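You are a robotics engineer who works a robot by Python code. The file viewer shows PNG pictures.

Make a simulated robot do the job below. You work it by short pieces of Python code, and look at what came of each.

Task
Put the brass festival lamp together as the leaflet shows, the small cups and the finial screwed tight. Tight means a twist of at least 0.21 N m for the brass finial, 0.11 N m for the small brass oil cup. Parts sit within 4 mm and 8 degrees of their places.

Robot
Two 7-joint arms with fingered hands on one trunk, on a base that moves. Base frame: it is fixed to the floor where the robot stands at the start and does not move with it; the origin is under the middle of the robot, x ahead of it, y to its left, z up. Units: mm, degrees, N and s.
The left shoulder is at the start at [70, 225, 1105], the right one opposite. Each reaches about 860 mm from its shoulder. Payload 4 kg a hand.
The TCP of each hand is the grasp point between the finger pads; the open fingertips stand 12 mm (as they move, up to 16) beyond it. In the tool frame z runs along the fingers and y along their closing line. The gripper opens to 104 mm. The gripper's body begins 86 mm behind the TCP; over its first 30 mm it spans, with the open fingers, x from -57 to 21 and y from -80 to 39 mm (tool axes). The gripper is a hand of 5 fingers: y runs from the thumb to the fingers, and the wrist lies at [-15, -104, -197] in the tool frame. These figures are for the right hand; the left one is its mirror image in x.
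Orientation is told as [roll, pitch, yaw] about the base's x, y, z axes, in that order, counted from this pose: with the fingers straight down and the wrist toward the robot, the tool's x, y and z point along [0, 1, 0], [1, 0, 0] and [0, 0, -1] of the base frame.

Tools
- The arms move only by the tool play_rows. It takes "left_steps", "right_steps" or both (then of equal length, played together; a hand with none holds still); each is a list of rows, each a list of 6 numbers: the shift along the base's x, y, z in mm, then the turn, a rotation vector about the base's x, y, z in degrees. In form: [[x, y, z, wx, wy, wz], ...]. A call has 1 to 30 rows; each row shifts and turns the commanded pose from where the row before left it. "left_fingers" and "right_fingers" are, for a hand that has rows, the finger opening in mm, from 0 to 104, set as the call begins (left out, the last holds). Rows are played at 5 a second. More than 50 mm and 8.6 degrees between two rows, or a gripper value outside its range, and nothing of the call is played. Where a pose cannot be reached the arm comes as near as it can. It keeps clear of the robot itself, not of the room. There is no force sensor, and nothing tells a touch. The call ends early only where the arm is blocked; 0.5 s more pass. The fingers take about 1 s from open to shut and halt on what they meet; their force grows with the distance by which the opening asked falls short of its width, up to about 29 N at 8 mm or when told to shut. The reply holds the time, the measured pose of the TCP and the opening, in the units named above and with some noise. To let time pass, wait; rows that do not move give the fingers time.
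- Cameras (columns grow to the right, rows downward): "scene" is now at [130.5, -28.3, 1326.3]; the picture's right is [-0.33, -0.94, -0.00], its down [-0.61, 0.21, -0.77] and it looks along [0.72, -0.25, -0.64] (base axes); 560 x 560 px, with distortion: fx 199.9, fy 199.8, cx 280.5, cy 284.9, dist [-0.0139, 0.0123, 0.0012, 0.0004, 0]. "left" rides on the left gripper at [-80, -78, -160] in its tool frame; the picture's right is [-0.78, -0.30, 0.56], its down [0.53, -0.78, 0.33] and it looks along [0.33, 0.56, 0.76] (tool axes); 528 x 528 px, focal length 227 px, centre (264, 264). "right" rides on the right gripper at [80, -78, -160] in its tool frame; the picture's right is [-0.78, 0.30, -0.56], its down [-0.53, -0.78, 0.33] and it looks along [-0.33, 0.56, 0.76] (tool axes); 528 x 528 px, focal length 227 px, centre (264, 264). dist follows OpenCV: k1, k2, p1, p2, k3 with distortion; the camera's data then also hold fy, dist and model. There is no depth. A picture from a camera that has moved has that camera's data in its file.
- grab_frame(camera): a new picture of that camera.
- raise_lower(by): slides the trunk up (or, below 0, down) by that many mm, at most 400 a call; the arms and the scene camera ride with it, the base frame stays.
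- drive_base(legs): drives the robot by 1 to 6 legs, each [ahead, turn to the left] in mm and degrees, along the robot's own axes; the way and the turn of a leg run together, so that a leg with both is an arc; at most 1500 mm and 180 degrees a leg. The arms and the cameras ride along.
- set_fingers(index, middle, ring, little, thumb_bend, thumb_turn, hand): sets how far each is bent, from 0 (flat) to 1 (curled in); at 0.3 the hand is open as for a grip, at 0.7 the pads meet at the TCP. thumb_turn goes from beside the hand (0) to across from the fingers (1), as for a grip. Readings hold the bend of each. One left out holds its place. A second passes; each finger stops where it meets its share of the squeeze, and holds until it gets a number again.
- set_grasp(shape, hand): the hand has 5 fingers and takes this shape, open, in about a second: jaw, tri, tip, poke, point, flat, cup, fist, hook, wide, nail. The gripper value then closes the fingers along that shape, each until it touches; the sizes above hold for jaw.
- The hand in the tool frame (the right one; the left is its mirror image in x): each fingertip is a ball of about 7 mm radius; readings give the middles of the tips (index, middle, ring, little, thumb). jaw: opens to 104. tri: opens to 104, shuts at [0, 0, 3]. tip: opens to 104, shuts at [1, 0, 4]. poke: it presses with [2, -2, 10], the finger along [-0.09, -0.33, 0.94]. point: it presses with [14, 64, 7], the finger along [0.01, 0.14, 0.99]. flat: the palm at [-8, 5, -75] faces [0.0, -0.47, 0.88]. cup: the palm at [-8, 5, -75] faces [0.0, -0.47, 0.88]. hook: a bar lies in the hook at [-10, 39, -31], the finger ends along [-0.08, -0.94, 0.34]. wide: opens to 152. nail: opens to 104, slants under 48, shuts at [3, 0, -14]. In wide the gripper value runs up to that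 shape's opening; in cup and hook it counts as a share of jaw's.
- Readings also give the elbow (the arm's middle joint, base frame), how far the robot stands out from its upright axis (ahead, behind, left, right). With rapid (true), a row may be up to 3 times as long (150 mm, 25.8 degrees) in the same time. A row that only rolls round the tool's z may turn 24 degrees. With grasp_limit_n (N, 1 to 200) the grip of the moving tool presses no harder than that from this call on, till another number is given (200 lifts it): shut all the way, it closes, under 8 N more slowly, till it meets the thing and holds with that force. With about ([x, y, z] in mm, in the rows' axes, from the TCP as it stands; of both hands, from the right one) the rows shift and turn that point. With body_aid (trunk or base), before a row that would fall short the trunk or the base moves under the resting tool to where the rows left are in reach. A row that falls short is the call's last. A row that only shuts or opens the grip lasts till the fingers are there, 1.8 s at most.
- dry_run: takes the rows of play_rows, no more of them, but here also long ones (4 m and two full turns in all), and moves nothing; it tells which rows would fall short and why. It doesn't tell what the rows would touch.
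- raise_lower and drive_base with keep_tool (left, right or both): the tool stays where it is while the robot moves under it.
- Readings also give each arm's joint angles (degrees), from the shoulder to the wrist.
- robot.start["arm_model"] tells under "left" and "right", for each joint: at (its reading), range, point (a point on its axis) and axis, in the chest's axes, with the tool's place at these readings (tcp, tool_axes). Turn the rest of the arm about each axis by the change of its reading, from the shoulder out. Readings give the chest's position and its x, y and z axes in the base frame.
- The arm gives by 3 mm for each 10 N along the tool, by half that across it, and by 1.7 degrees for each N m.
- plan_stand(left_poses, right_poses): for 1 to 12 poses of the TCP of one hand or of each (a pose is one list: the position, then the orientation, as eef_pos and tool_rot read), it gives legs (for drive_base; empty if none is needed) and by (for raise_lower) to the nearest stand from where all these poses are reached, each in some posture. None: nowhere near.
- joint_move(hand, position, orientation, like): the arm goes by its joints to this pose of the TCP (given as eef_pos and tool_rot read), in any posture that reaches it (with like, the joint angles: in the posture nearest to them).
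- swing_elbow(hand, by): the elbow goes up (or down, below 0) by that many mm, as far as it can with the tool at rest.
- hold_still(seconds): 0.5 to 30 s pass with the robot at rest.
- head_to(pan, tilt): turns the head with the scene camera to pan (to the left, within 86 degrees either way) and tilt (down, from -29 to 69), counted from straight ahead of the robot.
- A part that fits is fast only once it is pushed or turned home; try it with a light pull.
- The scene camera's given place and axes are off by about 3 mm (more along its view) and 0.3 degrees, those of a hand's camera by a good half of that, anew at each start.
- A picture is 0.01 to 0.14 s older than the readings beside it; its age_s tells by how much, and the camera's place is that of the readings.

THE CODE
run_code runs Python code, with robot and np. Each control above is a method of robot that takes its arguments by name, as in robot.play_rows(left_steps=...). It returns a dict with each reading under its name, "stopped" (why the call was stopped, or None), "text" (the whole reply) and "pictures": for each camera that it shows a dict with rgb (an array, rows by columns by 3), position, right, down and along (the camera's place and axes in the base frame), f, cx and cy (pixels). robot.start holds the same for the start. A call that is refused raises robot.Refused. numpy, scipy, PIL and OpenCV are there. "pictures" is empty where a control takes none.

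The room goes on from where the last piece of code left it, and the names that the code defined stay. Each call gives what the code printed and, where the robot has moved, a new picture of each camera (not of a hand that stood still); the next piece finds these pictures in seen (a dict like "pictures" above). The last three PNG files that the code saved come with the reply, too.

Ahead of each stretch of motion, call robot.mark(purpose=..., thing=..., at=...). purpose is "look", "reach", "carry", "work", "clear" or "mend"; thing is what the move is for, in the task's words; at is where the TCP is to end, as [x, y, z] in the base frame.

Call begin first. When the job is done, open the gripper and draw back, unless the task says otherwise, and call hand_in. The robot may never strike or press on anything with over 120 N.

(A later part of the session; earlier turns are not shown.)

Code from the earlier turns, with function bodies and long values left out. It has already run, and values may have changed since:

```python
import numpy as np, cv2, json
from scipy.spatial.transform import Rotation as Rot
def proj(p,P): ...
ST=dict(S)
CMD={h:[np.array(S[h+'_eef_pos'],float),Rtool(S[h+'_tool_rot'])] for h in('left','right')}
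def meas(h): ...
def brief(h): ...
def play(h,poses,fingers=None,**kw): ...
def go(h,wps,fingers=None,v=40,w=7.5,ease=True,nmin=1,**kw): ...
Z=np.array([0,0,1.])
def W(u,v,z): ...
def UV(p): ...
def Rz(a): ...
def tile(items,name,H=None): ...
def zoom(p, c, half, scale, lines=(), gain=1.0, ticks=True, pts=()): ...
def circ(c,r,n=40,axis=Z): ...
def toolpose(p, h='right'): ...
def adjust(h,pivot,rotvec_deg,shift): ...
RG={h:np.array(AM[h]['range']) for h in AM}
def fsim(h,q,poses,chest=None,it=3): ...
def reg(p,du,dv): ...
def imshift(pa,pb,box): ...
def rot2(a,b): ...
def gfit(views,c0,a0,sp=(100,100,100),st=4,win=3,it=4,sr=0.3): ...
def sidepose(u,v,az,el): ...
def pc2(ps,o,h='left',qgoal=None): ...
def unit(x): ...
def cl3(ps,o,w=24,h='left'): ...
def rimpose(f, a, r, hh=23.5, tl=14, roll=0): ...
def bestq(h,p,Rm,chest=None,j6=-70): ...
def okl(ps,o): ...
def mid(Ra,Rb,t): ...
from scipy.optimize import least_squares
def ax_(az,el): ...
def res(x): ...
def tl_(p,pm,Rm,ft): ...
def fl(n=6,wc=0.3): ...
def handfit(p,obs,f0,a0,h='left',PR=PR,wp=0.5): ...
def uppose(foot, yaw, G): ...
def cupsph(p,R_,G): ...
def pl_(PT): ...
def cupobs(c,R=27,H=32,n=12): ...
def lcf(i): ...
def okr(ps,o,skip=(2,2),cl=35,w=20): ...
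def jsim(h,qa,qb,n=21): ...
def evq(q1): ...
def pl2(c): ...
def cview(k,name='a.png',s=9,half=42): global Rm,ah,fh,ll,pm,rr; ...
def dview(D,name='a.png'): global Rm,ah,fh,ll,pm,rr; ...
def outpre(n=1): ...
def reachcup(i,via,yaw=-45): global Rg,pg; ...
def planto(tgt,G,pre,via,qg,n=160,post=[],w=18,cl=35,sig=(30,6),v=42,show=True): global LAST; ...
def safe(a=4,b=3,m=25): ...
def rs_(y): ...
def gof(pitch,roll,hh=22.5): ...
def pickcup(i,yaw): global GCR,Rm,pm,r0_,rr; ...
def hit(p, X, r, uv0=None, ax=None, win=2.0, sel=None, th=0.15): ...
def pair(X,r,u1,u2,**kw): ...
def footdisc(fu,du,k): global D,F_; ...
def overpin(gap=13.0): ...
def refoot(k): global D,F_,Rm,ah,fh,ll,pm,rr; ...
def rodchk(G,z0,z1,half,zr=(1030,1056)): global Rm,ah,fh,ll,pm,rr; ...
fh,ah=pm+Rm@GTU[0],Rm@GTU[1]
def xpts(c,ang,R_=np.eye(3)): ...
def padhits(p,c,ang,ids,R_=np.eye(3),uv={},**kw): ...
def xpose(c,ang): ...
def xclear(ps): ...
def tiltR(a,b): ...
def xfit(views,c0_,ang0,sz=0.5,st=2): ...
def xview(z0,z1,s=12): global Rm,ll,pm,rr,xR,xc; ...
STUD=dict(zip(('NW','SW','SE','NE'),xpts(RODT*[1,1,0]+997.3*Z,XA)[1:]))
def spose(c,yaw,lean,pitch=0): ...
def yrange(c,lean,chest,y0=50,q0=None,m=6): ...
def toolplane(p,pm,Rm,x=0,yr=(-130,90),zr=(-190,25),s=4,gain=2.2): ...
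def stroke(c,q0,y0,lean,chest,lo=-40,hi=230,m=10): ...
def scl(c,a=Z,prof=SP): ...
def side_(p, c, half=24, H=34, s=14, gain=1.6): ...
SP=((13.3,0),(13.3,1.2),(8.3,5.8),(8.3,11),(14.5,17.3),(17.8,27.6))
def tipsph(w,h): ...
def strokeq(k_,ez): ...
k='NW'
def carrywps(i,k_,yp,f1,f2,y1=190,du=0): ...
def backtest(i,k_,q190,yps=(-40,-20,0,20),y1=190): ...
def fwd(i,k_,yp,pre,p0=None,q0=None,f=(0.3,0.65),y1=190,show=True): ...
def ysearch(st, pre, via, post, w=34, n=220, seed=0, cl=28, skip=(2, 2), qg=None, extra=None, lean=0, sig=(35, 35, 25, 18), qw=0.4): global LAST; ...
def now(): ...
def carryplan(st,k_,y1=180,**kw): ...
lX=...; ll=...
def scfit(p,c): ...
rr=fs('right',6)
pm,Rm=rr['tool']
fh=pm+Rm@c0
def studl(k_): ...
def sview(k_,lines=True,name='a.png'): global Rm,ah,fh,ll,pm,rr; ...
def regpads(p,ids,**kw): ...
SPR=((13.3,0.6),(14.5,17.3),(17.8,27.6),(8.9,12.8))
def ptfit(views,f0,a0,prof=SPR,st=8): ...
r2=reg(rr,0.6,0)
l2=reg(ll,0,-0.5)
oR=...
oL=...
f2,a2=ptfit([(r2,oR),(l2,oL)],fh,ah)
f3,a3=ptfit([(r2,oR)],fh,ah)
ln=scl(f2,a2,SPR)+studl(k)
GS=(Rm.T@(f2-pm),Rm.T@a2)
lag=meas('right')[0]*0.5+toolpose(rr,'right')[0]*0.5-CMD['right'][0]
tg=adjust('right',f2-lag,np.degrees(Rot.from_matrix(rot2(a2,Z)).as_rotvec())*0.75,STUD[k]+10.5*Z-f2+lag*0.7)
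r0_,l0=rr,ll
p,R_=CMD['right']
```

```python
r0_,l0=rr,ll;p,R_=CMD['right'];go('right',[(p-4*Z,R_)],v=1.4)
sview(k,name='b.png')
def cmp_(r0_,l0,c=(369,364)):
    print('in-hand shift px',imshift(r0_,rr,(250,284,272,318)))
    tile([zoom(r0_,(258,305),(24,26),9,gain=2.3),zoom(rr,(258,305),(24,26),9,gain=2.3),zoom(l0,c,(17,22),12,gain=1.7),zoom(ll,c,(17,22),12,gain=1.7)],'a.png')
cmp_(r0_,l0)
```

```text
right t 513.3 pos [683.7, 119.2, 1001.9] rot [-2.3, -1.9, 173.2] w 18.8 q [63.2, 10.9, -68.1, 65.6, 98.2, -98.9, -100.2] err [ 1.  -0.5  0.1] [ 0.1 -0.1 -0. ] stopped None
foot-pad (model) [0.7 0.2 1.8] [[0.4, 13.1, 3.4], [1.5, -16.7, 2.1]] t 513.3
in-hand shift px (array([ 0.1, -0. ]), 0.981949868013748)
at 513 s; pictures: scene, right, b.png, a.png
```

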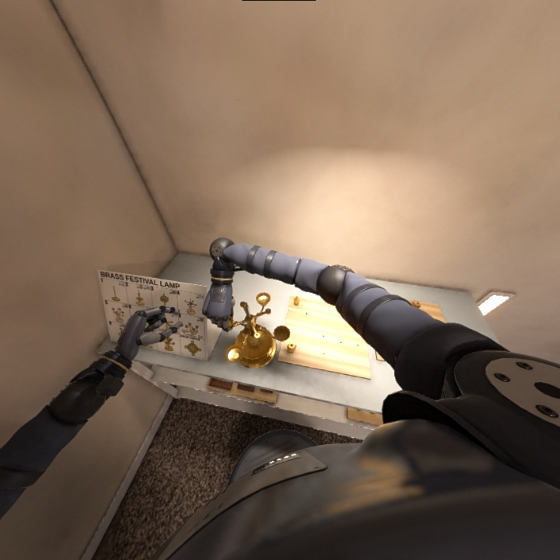

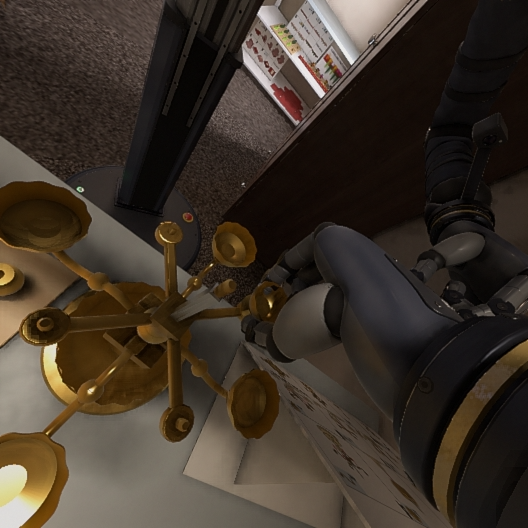

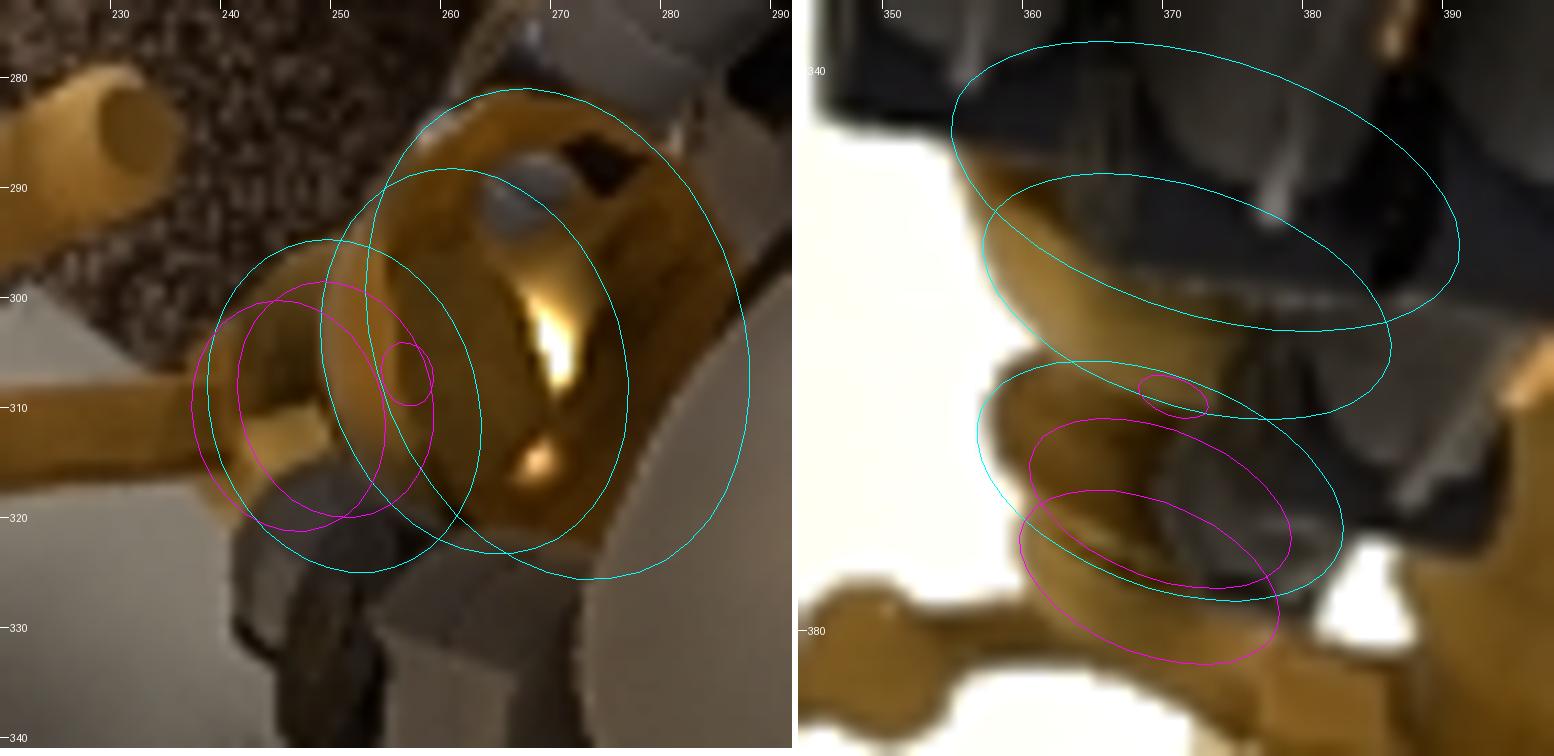

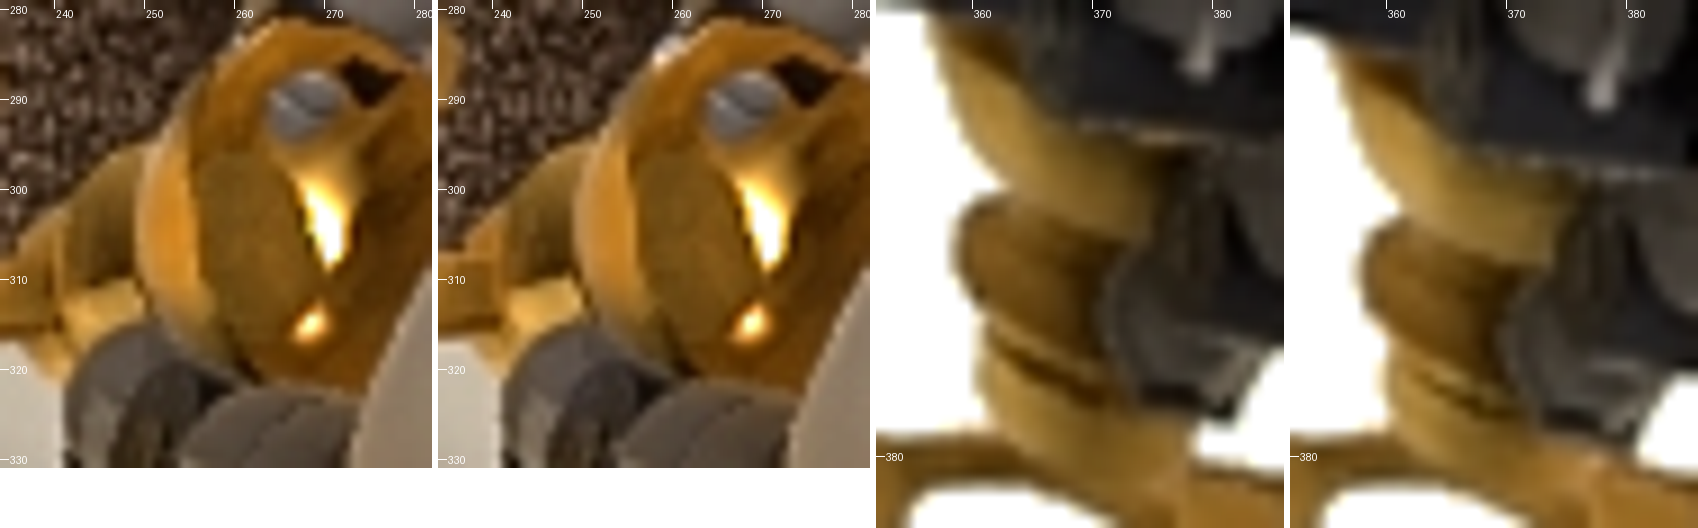

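```python
import inspect
sview('NW',True,'a.png')
brief('right')
print(CMD['right'], GS)
print(UV(CMD['right'][0]), STUD['NW'], UV(STUD['NW']))
from PIL import Image
tile([zoom(ll,(264,264),(264,264),1.8),zoom(rr,(264,264),(264,264),1.8)],'b.png')
print(ST.keys())
```

```text
foot-pad (model) [0.7 0.2 1.8] [[0.4, 13.1, 3.4], [1.5, -16.7, 2.1]] t 513.3
right t 513.3 pos [683.7, 119.2, 1001.9] rot [-2.3, -1.9, 173.2] w 18.8 q [63.2, 10.9, -68.1, 65.6, 98.2, -98.9, -100.2] err [ 1.  -0.5  0.1] [ 0.1 -0.1 -0. ] stopped None
[array([ 682.7,  119.7, 1001.8]), array([[-0.1, -1. , -0. ],
       [-1. ,  0.1,  0. ],
       [-0. ,  0. , -1. ]])] (array([ 0.7, -2. ,  9.9]), array([-0.1,  0. , -1. ]))
[ 643.8  256.7 1001.8] [683.9 118.7 990.3] [645.2 256.  990.3]
dict_keys(['stopped', 'text', 't', 'left_eef_pos', 'left_tool_rot', 'left_width', 'left_shape', 'left_bend', 'left_fingertips', 'left_joint angles', 'left_elbow', 'right_eef_pos', 'right_tool_rot', 'right_width', 'right_shape', 'right_bend', 'right_fingertips', 'right_joint angles', 'right_elbow', 'trunk travel left (down, up)', 'robot x, y, heading', 'stands out', 'chest position', 'chest axes', 'head pan, tilt', 'pictures', 'arm_model', "left joints allow a turn about the tool's z of", "right joints allow a turn about the tool's z of", 'right hand out of reach, approached as far as the arm can'])
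at 513 s; pictures: a.png, b.png
```

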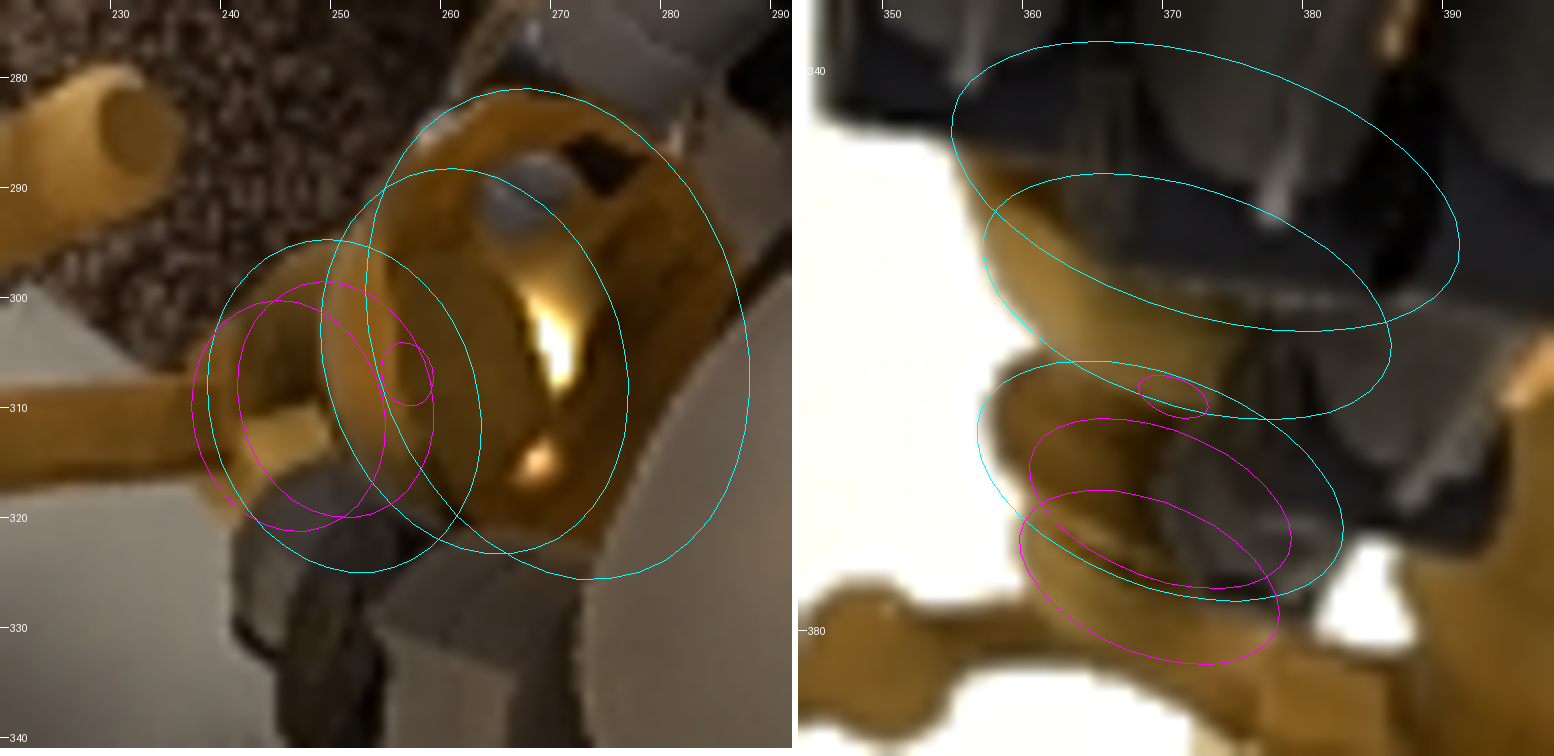

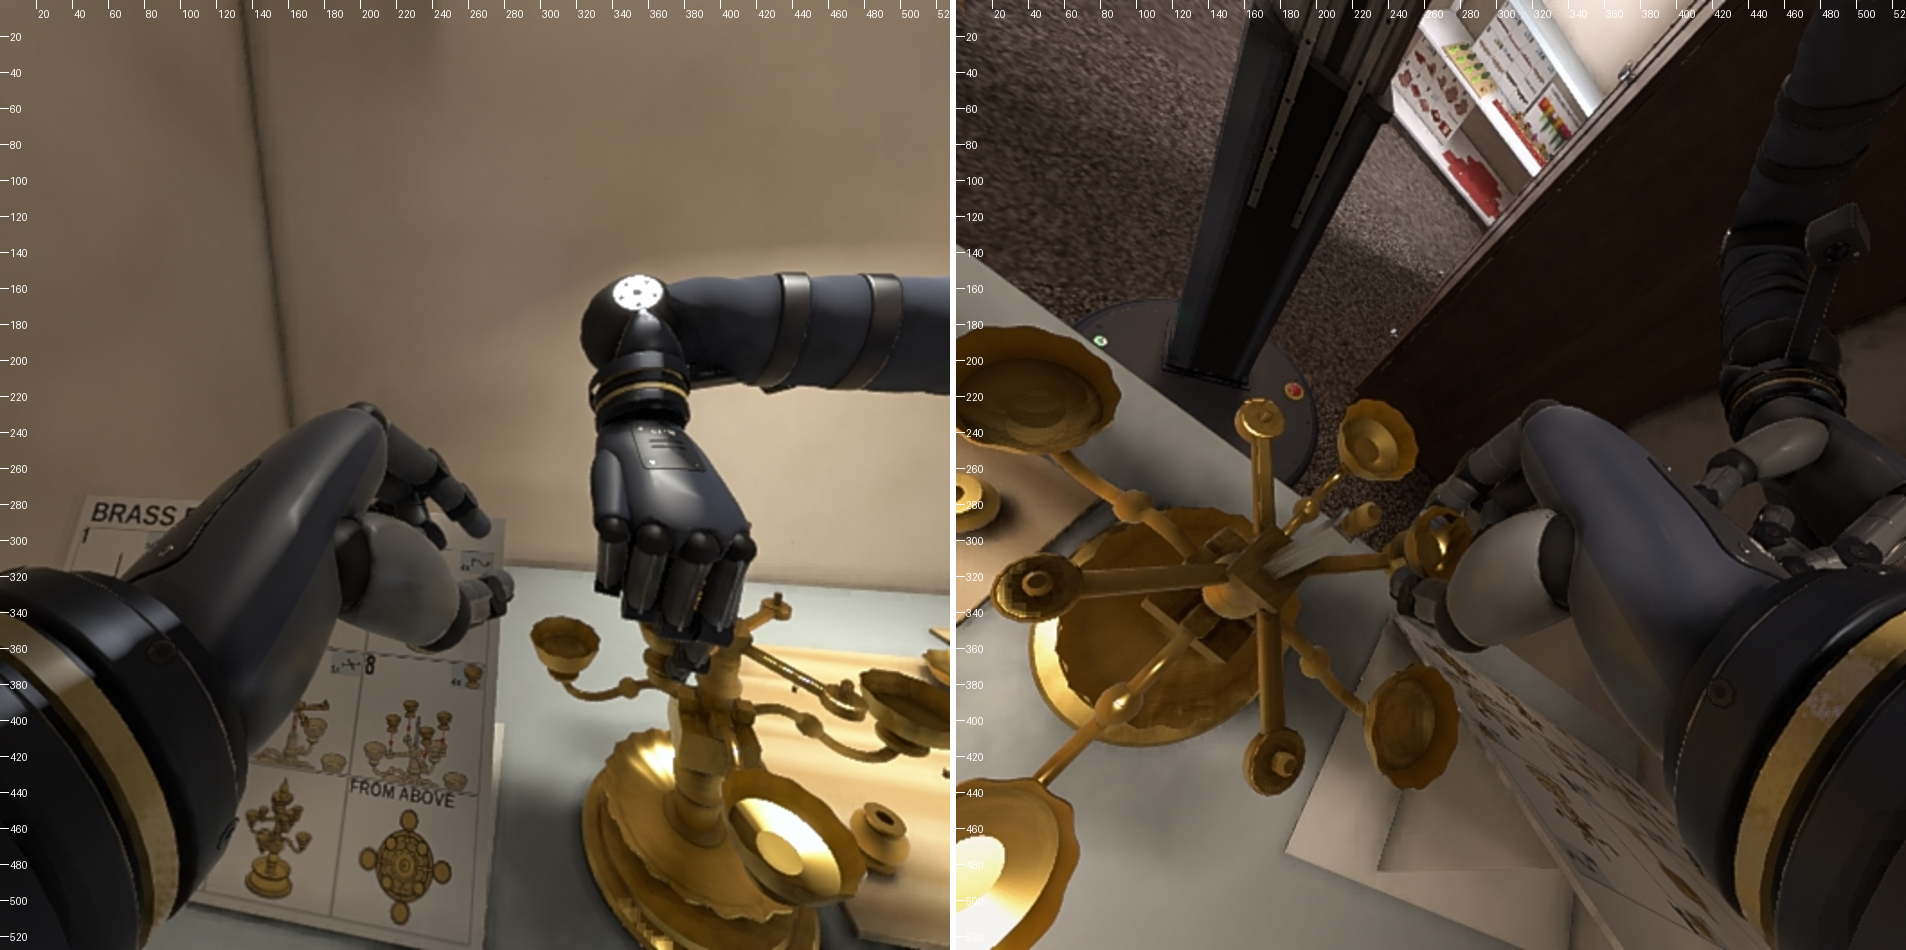

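```python
def turnposes(piv,deg,dz=0,step=8.4,h='right'):
    n=int(np.ceil(abs(deg)/step));p,R_=CMD[h];out=[]
    for i in range(1,n+1):
        Rr=Rz(deg*i/n);out.append((piv+Rr@(p-piv)+dz*i/n*Z,Rr@R_))
    return out
piv=CMD['right'][0]+CMD['right'][1]@GS[0]
print(UV(piv-STUD['NW']))
ps=turnposes(piv,-170)
o=fsim('right',now()[2],ps)
for i,(q,pts,e) in enumerate(o):
    print(round(185-170*(i+1)/len(ps)),q.round(0),pts[3].round(0),pts[5].round(0),round(e,2))
print(RG['right'])
print(ST["right joints allow a turn about the tool's z of"])
print(ST['right_bend'],ST['right_fingertips'])
```

```text
[0.2 0.6 1.5]
177 [ 62.  14. -67.  69.  98. -94. -93.] [ 694.  -46. 1185.] [ 756.  258. 1196.] 0.0
169 [ 60.  16. -66.  74.  97. -90. -86.] [ 696.  -62. 1179.] [ 755.  243. 1196.] 0.0
161 [ 58.  19. -65.  78.  95. -85. -78.] [ 698.  -78. 1174.] [ 752.  228. 1196.] 0.0
153 [ 57.  21. -64.  82.  93. -80. -70.] [ 699.  -93. 1169.] [ 746.  213. 1196.] 0.01
145 [ 56.  23. -63.  86.  90. -76. -62.] [ 699. -107. 1165.] [ 739.  199. 1196.] 0.01
136 [ 54.  25. -63.  90.  87. -71. -53.] [ 699. -121. 1162.] [ 730.  186. 1196.] 0.01
128 [ 53.  27. -63.  94.  82. -67. -43.] [ 699. -133. 1159.] [ 720.  175. 1196.] 0.01
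120 [ 52.  29. -64.  98.  76. -64. -32.] [ 698. -142. 1157.] [ 707.  166. 1196.] 0.02
112 [ 51.  30. -64. 101.  69. -62. -21.] [ 696. -150. 1154.] [ 694.  158. 1196.] 0.02
104 [ 50.  30. -64. 104.  61. -62. -10.] [ 693. -155. 1150.] [ 679.  152. 1196.] 0.02
96 [ 48.  30. -64. 107.  53. -63.   2.] [ 689. -157. 1145.] [ 664.  148. 1196.] 0.02
88 [ 47.  30. -63. 110.  45. -65.  12.] [ 684. -156. 1138.] [ 649.  147. 1196.] 0.02
80 [ 45.  28. -63. 112.  38. -69.  22.] [ 678. -153. 1130.] [ 633.  147. 1196.] 0.02
72 [ 44.  27. -63. 113.  31. -73.  31.] [ 672. -147. 1121.] [ 618.  150. 1196.] 0.01
64 [ 43.  25. -62. 114.  25. -79.  39.] [ 664. -138. 1113.] [ 603.  155. 1196.] 0.01
55 [ 42.  22. -62. 114.  19. -84.  46.] [ 657. -128. 1106.] [ 589.  162. 1196.] 0.01
47 [ 41.  20. -63. 113.  14. -90.  52.] [ 648. -116. 1099.] [ 577.  171. 1196.] 0.01
39 [ 40.  17. -63. 112.  10. -96.  58.] [ 640. -102. 1093.] [ 565.  181. 1196.] 0.01
31 [  40.   14.  -63.  111.    6. -101.   64.] [ 631.  -88. 1089.] [ 555.  193. 1196.] 0.0
23 [  39.   11.  -62.  109.    2. -106.   69.] [ 622.  -74. 1085.] [ 547.  207. 1196.] 0.0
15 [  39.    8.  -62.  106.   -1. -111.   74.] [ 613.  -59. 1082.] [ 541.  221. 1196.] 0.0
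[[ -66.  170.]
 [ -23.  147.]
 [-147.  147.]
 [   2.  144.]
 [-164.  164.]
 [-115.  115.]
 [-172.  172.]]
[180.0, -80.0]
[0.65, 1.0, 1.0, 1.0, 0.62, 1.0] [[0.4, 13.1, 3.4], [-8.0, -2.8, -58.7], [-24.6, -4.8, -64.6], [-36.5, -4.4, -70.9], [1.5, -16.7, 2.1]]
at 513 s; pictures: none, as the robot has not moved
```

```python
r0_=rr;l0=ll
piv=CMD['right'][0]+CMD['right'][1]@GS[0]
ps=turnposes(piv,-84)
robot.mark(purpose='work',thing='small brass oil cup',at=ps[-1][0].round().tolist())
play('right',ps);brief('right')
sview('NW',True,'b.png');cmp_(r0_,l0)
```

```text
right t 516.2 pos [684.3, 122.4, 1002.0] rot [-2.4, -2.1, 89.1] w 18.2 q [48.9, 30.1, -63.0, 105.8, 58.1, -62.4, -5.4] err [-0.2  1.6  0.2] [ 0.1 -0.2 -0.1] stopped None
foot-pad (model) [-0.1  1.4  1.9] [[0.6, 13.5, 4.2], [1.4, -15.5, 2.7]] t 516.2
Traceback (most recent call last):
  File "code398", line 6, in <module>
    sview('NW',True,'b.png');cmp_(r0_,l0)
                             ~~~~^^^^^^^^
  File "code394", line 4, in cmp_
    print('in-hand shift px',imshift(r0_,rr,(250,284,272,318)))
                             ~~~~~~~^^^^^^^^^^^^^^^^^^^^^^^^^^
  File "code188", line 4, in imshift
    c,M=cv2.findTransformECC(A[y0:y1,x0:x1].copy(),B,M,cv2.MOTION_TRANSLATION,(3,200,1e-6),None,1)
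        ~~~~~~~~~~~~~~~~~~~~^^^^^^^^^^^^^^^^^^^^^^^^^^^^^^^^^^^^^^^^^^^^^^^^^^^^^^^^^^^^^^^^^^^^^^
cv2.error: OpenCV(4.12.0) /io/opencv/modules/video/src/ecc.cpp:589: error: (-7:Iterations do not converge) The algorithm stopped before its convergence. The correlation is going to be minimized. Images may be uncorrelated or non-overlapped in function 'findTransformECC'
at 516 s; pictures: scene, right, b.png
```

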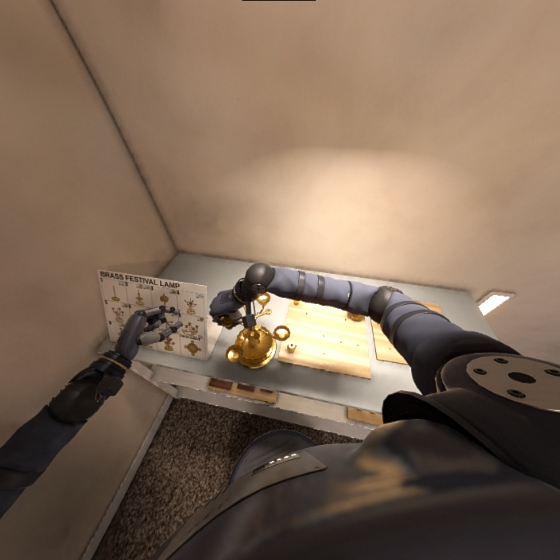

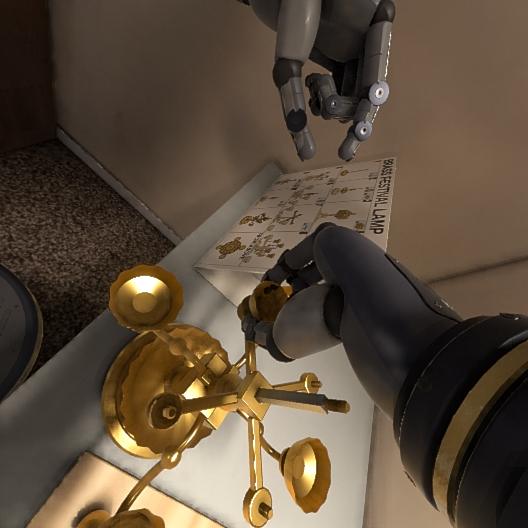

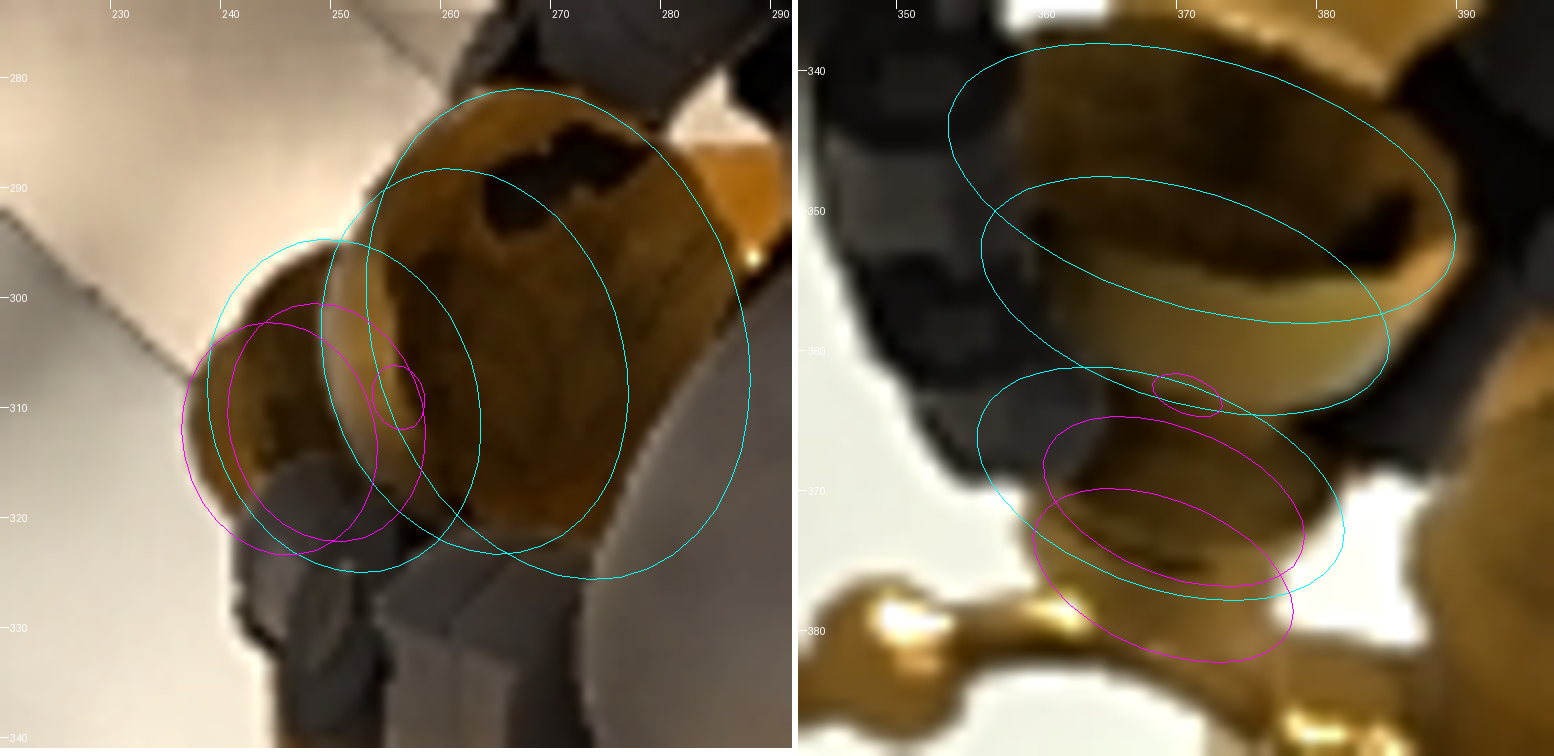

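```python
c=(370,362)
tile([zoom(lX,c,(22,28),12,gain=1.6),zoom(l0,c,(22,28),12,gain=1.8),zoom(ll,c,(22,28),12,gain=1.8)],'a.png')
tile([zoom(r0_,(258,305),(30,30),12,gain=2.3),zoom(rr,(258,305),(30,30),12,gain=2.3)],'b.png')
print(SP,SPR)
```

```text
((13.3, 0), (13.3, 1.2), (8.3, 5.8), (8.3, 11), (14.5, 17.3), (17.8, 27.6)) ((13.3, 0.6), (14.5, 17.3), (17.8, 27.6), (8.9, 12.8))
at 516 s; pictures: a.png, b.png
```

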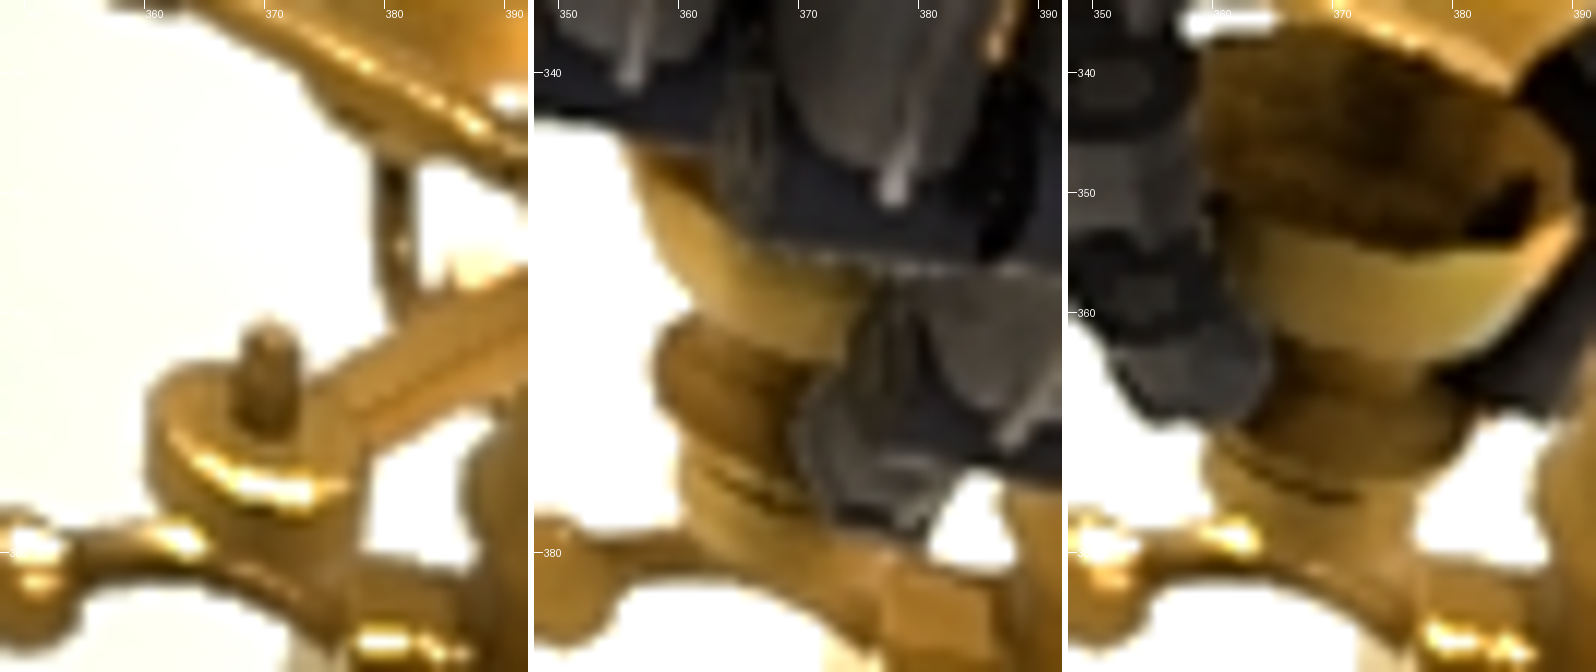

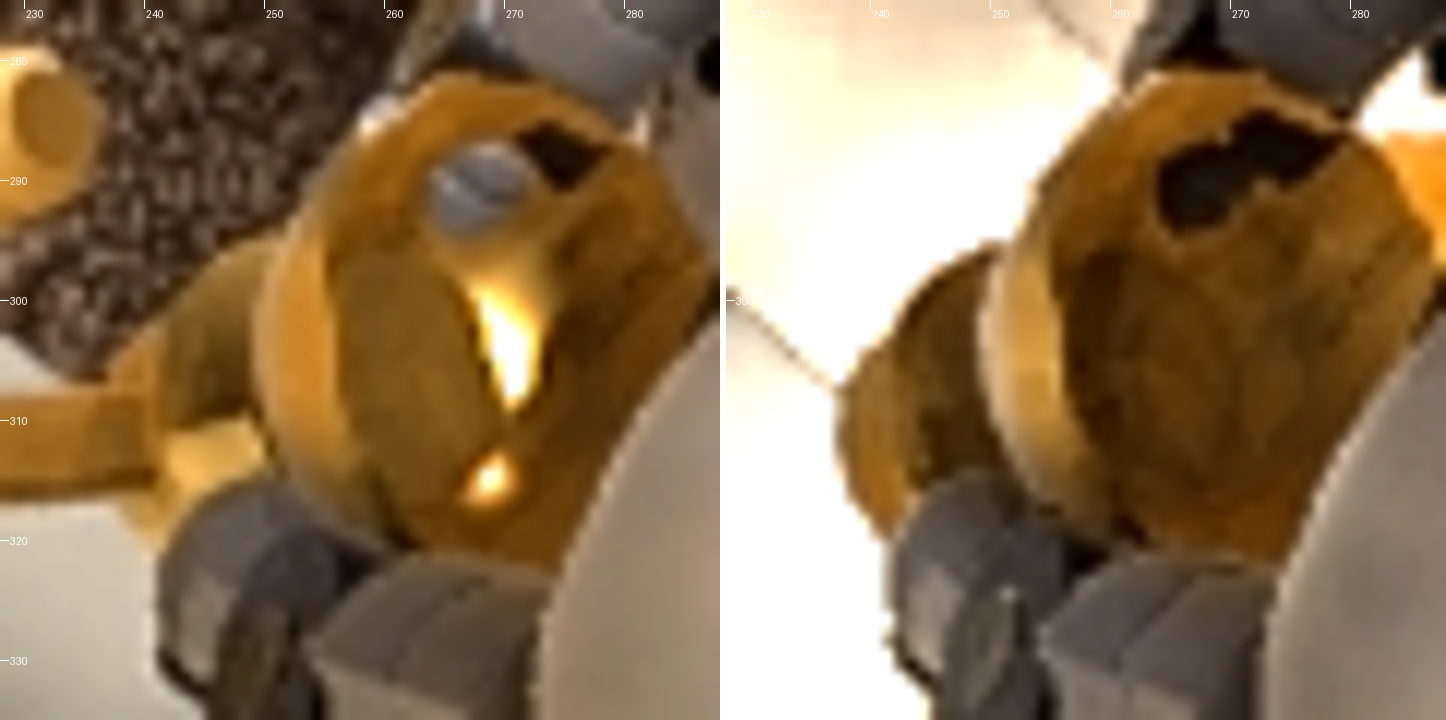

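```python
r1_=rr;l1=ll
piv=CMD['right'][0]+CMD['right'][1]@GS[0]
ps=turnposes(piv,-75.5,dz=0)
robot.mark(purpose='work',thing='small brass oil cup',at=ps[-1][0].round().tolist())
play('right',ps);brief('right')
sview('NW',True,'b.png')
c=(370,362)
tile([zoom(l1,c,(22,28),11,gain=1.8),zoom(ll,c,(22,28),11,gain=1.8),zoom(rr,(258,305),(30,28),11,gain=2.0)],'a.png')
```

```text
right t 518.3 pos [685.0, 119.6, 1000.5] rot [-2.1, -2.2, 13.6] w 18.2 q [38.7, 11.3, -62.1, 109.6, 2.2, -105.1, 67.2] err [-0.9  0.3 -1.3] [ 0.2 -0.1 -0.1] stopped None
foot-pad (model) [-0.3  0.6  1.2] [[0.6, 13.5, 4.2], [2.2, -15.5, 1.8]] t 518.3
at 518 s; pictures: scene, right, b.png, a.png
```

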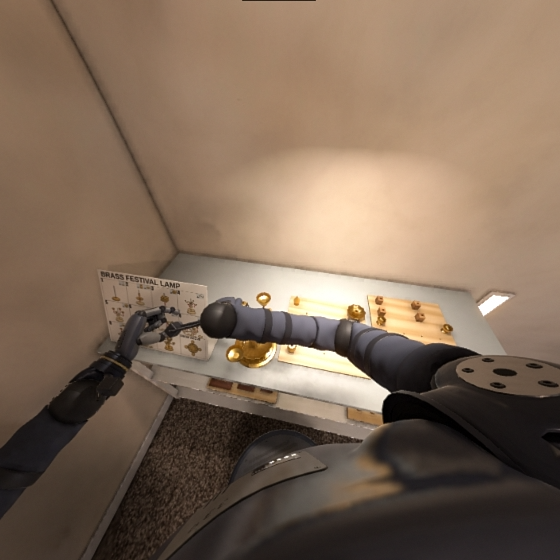

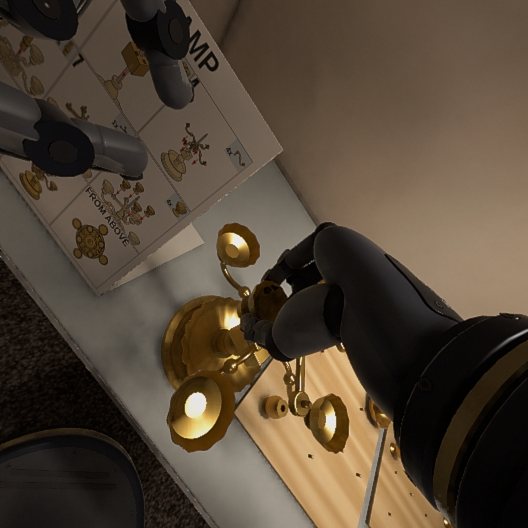

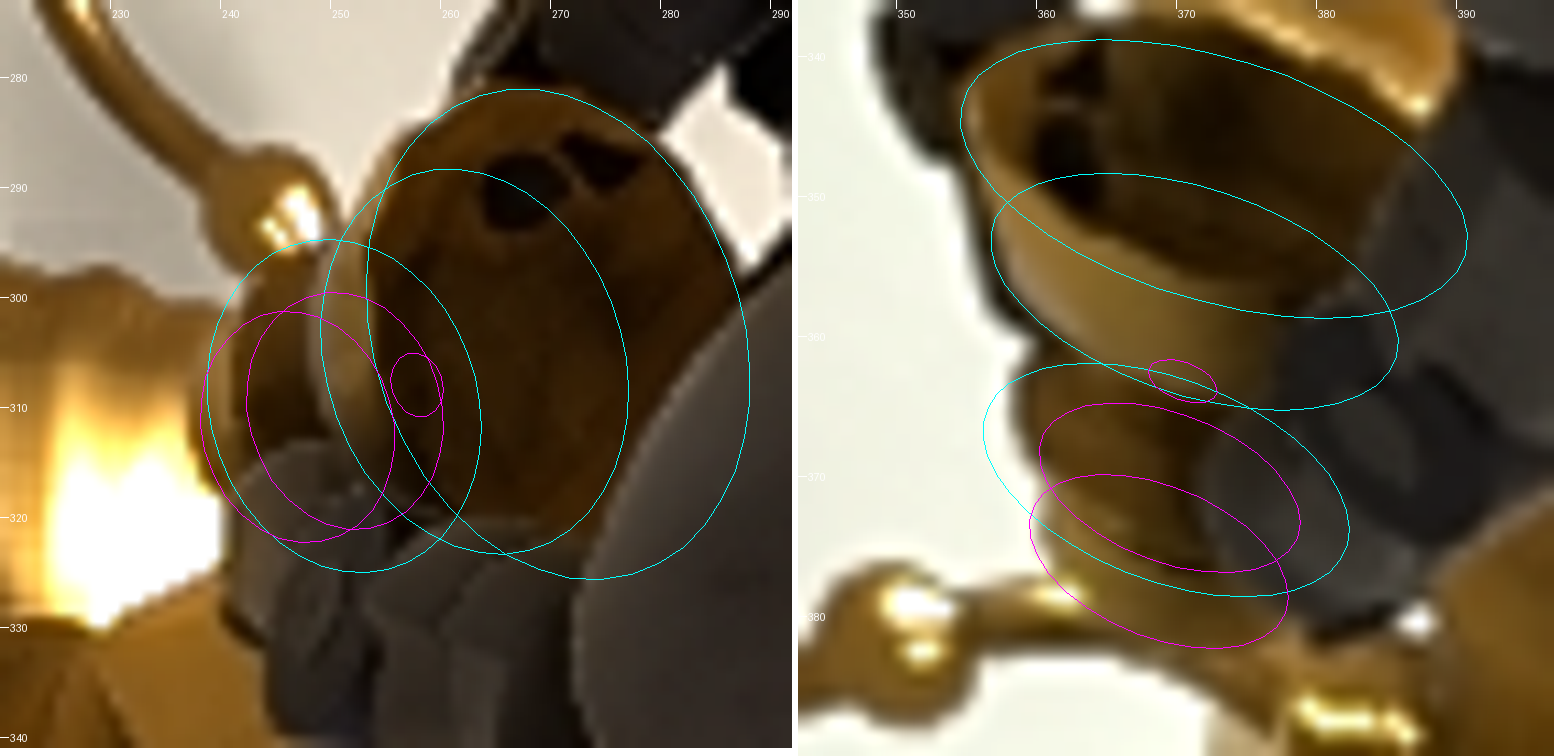

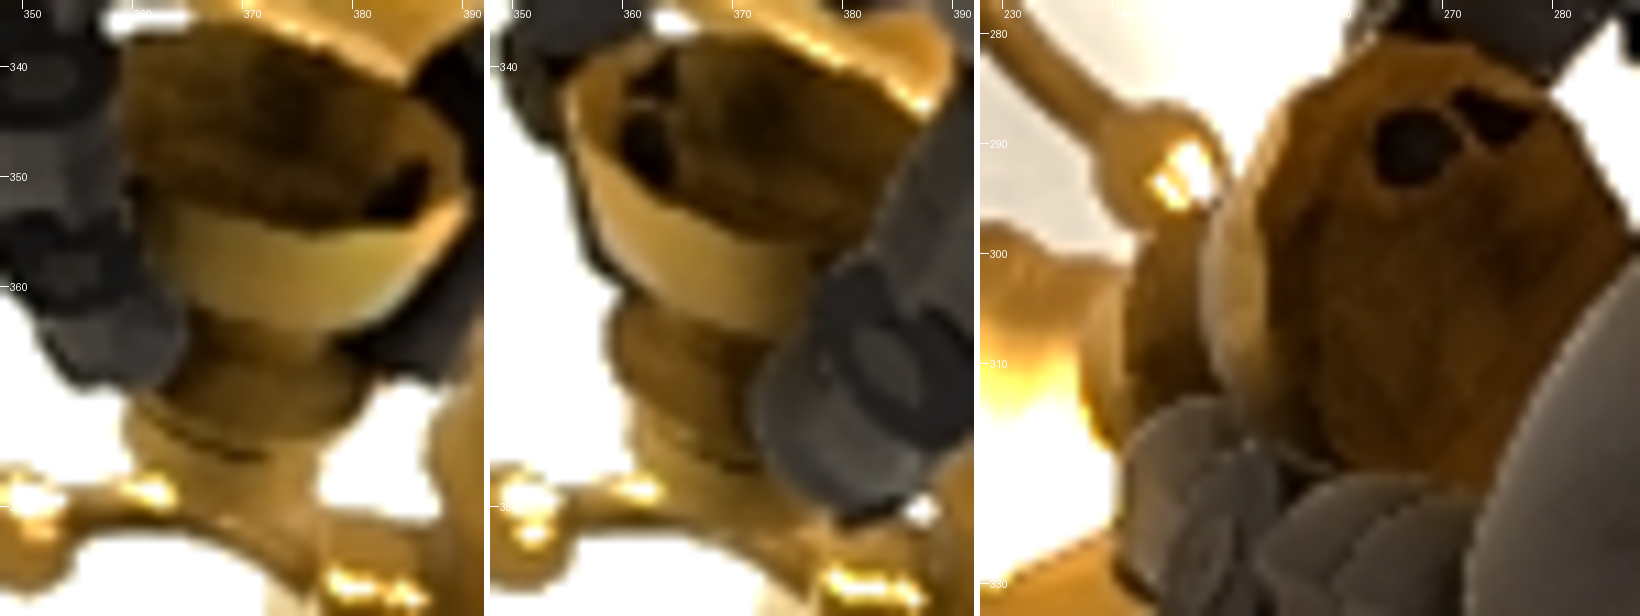

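```python
r2_=rr;l2=ll
p,R_=CMD['right']
robot.mark(purpose='work',thing='small brass oil cup',at=(p+3.5*Z).round().tolist())
play('right',[(p+1.8*Z,R_),(p+3.5*Z,R_)]);brief('right')
sview('NW',False,'b.png')
c=(370,362)
tile([zoom(l2,c,(22,28),11,gain=1.8),zoom(ll,c,(22,28),11,gain=1.8)],'a.png')
tile([zoom(r2_,(258,305),(30,28),11,gain=2.0),zoom(rr,(258,305),(30,28),11,gain=2.0)],'b.png')
for nm,bx in dict(cuprim=(354,338,372,360),pad=(358,372,372,382),far=(395,300,440,345),crossmid=(395,345,420,375)).items():
    try:print(nm,imshift(l2,ll,bx))
    except Exception as e:print(nm,'x')
print('in hand',imshift(r2_,rr,(250,284,272,318)))
```

```text
right t 519.3 pos [685.9, 120.4, 1003.7] rot [-2.1, -2.2, 13.5] w 19.3 q [38.8, 11.1, -61.8, 109.7, 2.3, -105.6, 67.0] err [-0.   1.1 -1.6] [ 0.2 -0.1 -0.2] stopped None
foot-pad (model) [0.3 1.3 4.1] [[1.3, 12.8, 3.0], [1.7, -17.6, 1.4]] t 519.3
cuprim (array([ 0.4, -2.7]), 0.9421018442502089)
pad (array([0.8, 0.1]), 0.7652367266590758)
far (array([0.3, 1.7]), 0.9277186067430035)
crossmid (array([-0.5,  0. ]), 0.9601987271289616)
in hand (array([1.5, 0.3]), 0.972966739342264)
at 519 s; pictures: scene, a.png, b.png
```

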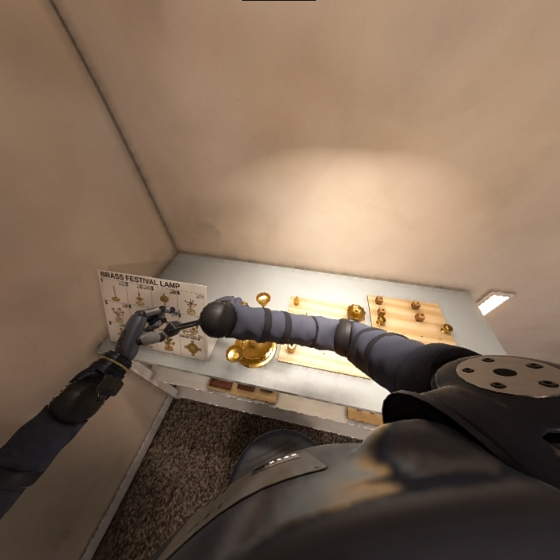

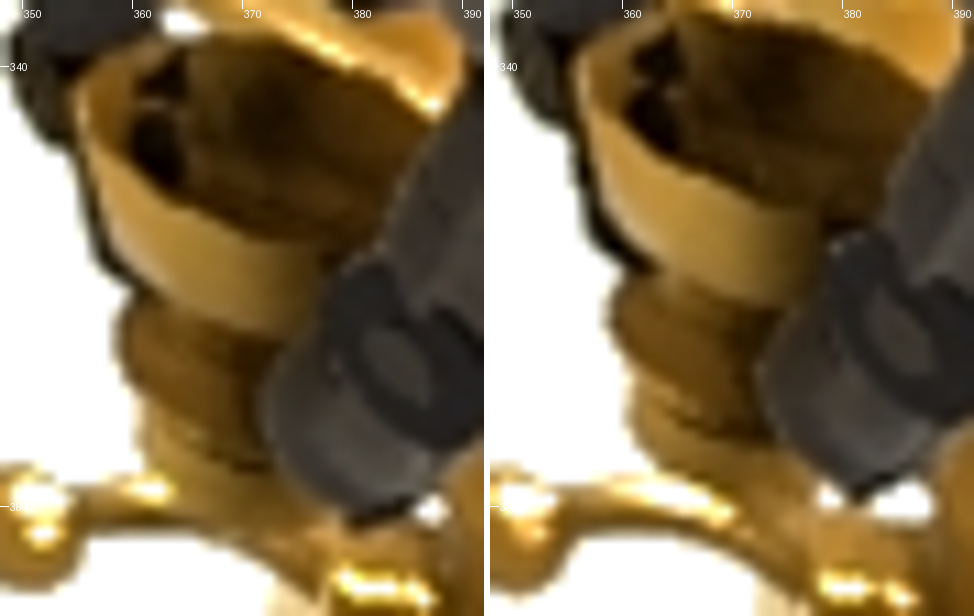

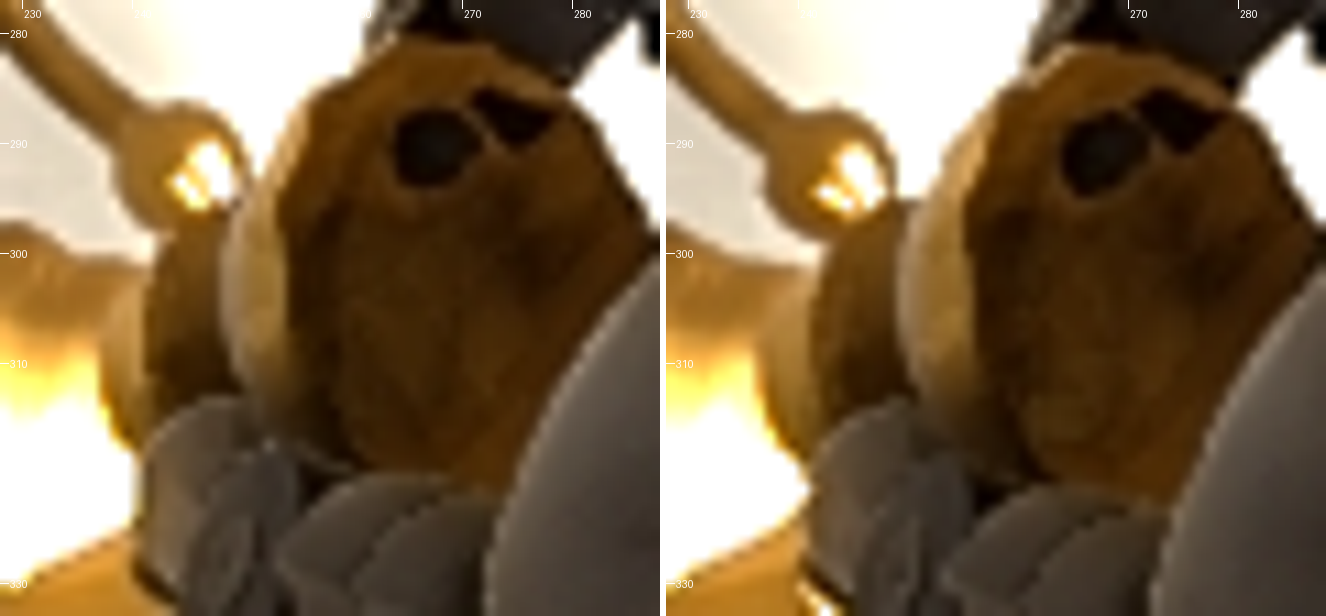

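```python
l3=ll;r3_=rr
c=(372,372)
tile([zoom(x,c,(20,15),12,gain=1.7) for x in (lX,l2,l3)],'a.png')
c=(425,345)
tile([zoom(x,c,(60,60),5,gain=1.3) for x in (lX,l2,l3)],'b.png')
for nm,bx in dict(cupL=(295,340,335,375),arm=(335,372,360,390),dish=(330,420,400,470)).items():
    print(nm,[imshift(lX,x,bx) for x in (l2,l3)])
```

```text
cupL [(array([ 0.7, -0.2]), 0.9939417040782955), (array([ 0.2, -0.1]), 0.9968945246185295)]
arm [(array([ 0.6, -0.2]), 0.9874937131851714), (array([ 0.3, -0.1]), 0.9893448090244091)]
dish [(array([ 0.4, -0.2]), 0.9935255182275771), (array([ 0.1, -0. ]), 0.9968743267037093)]
at 519 s; pictures: a.png, b.png
```

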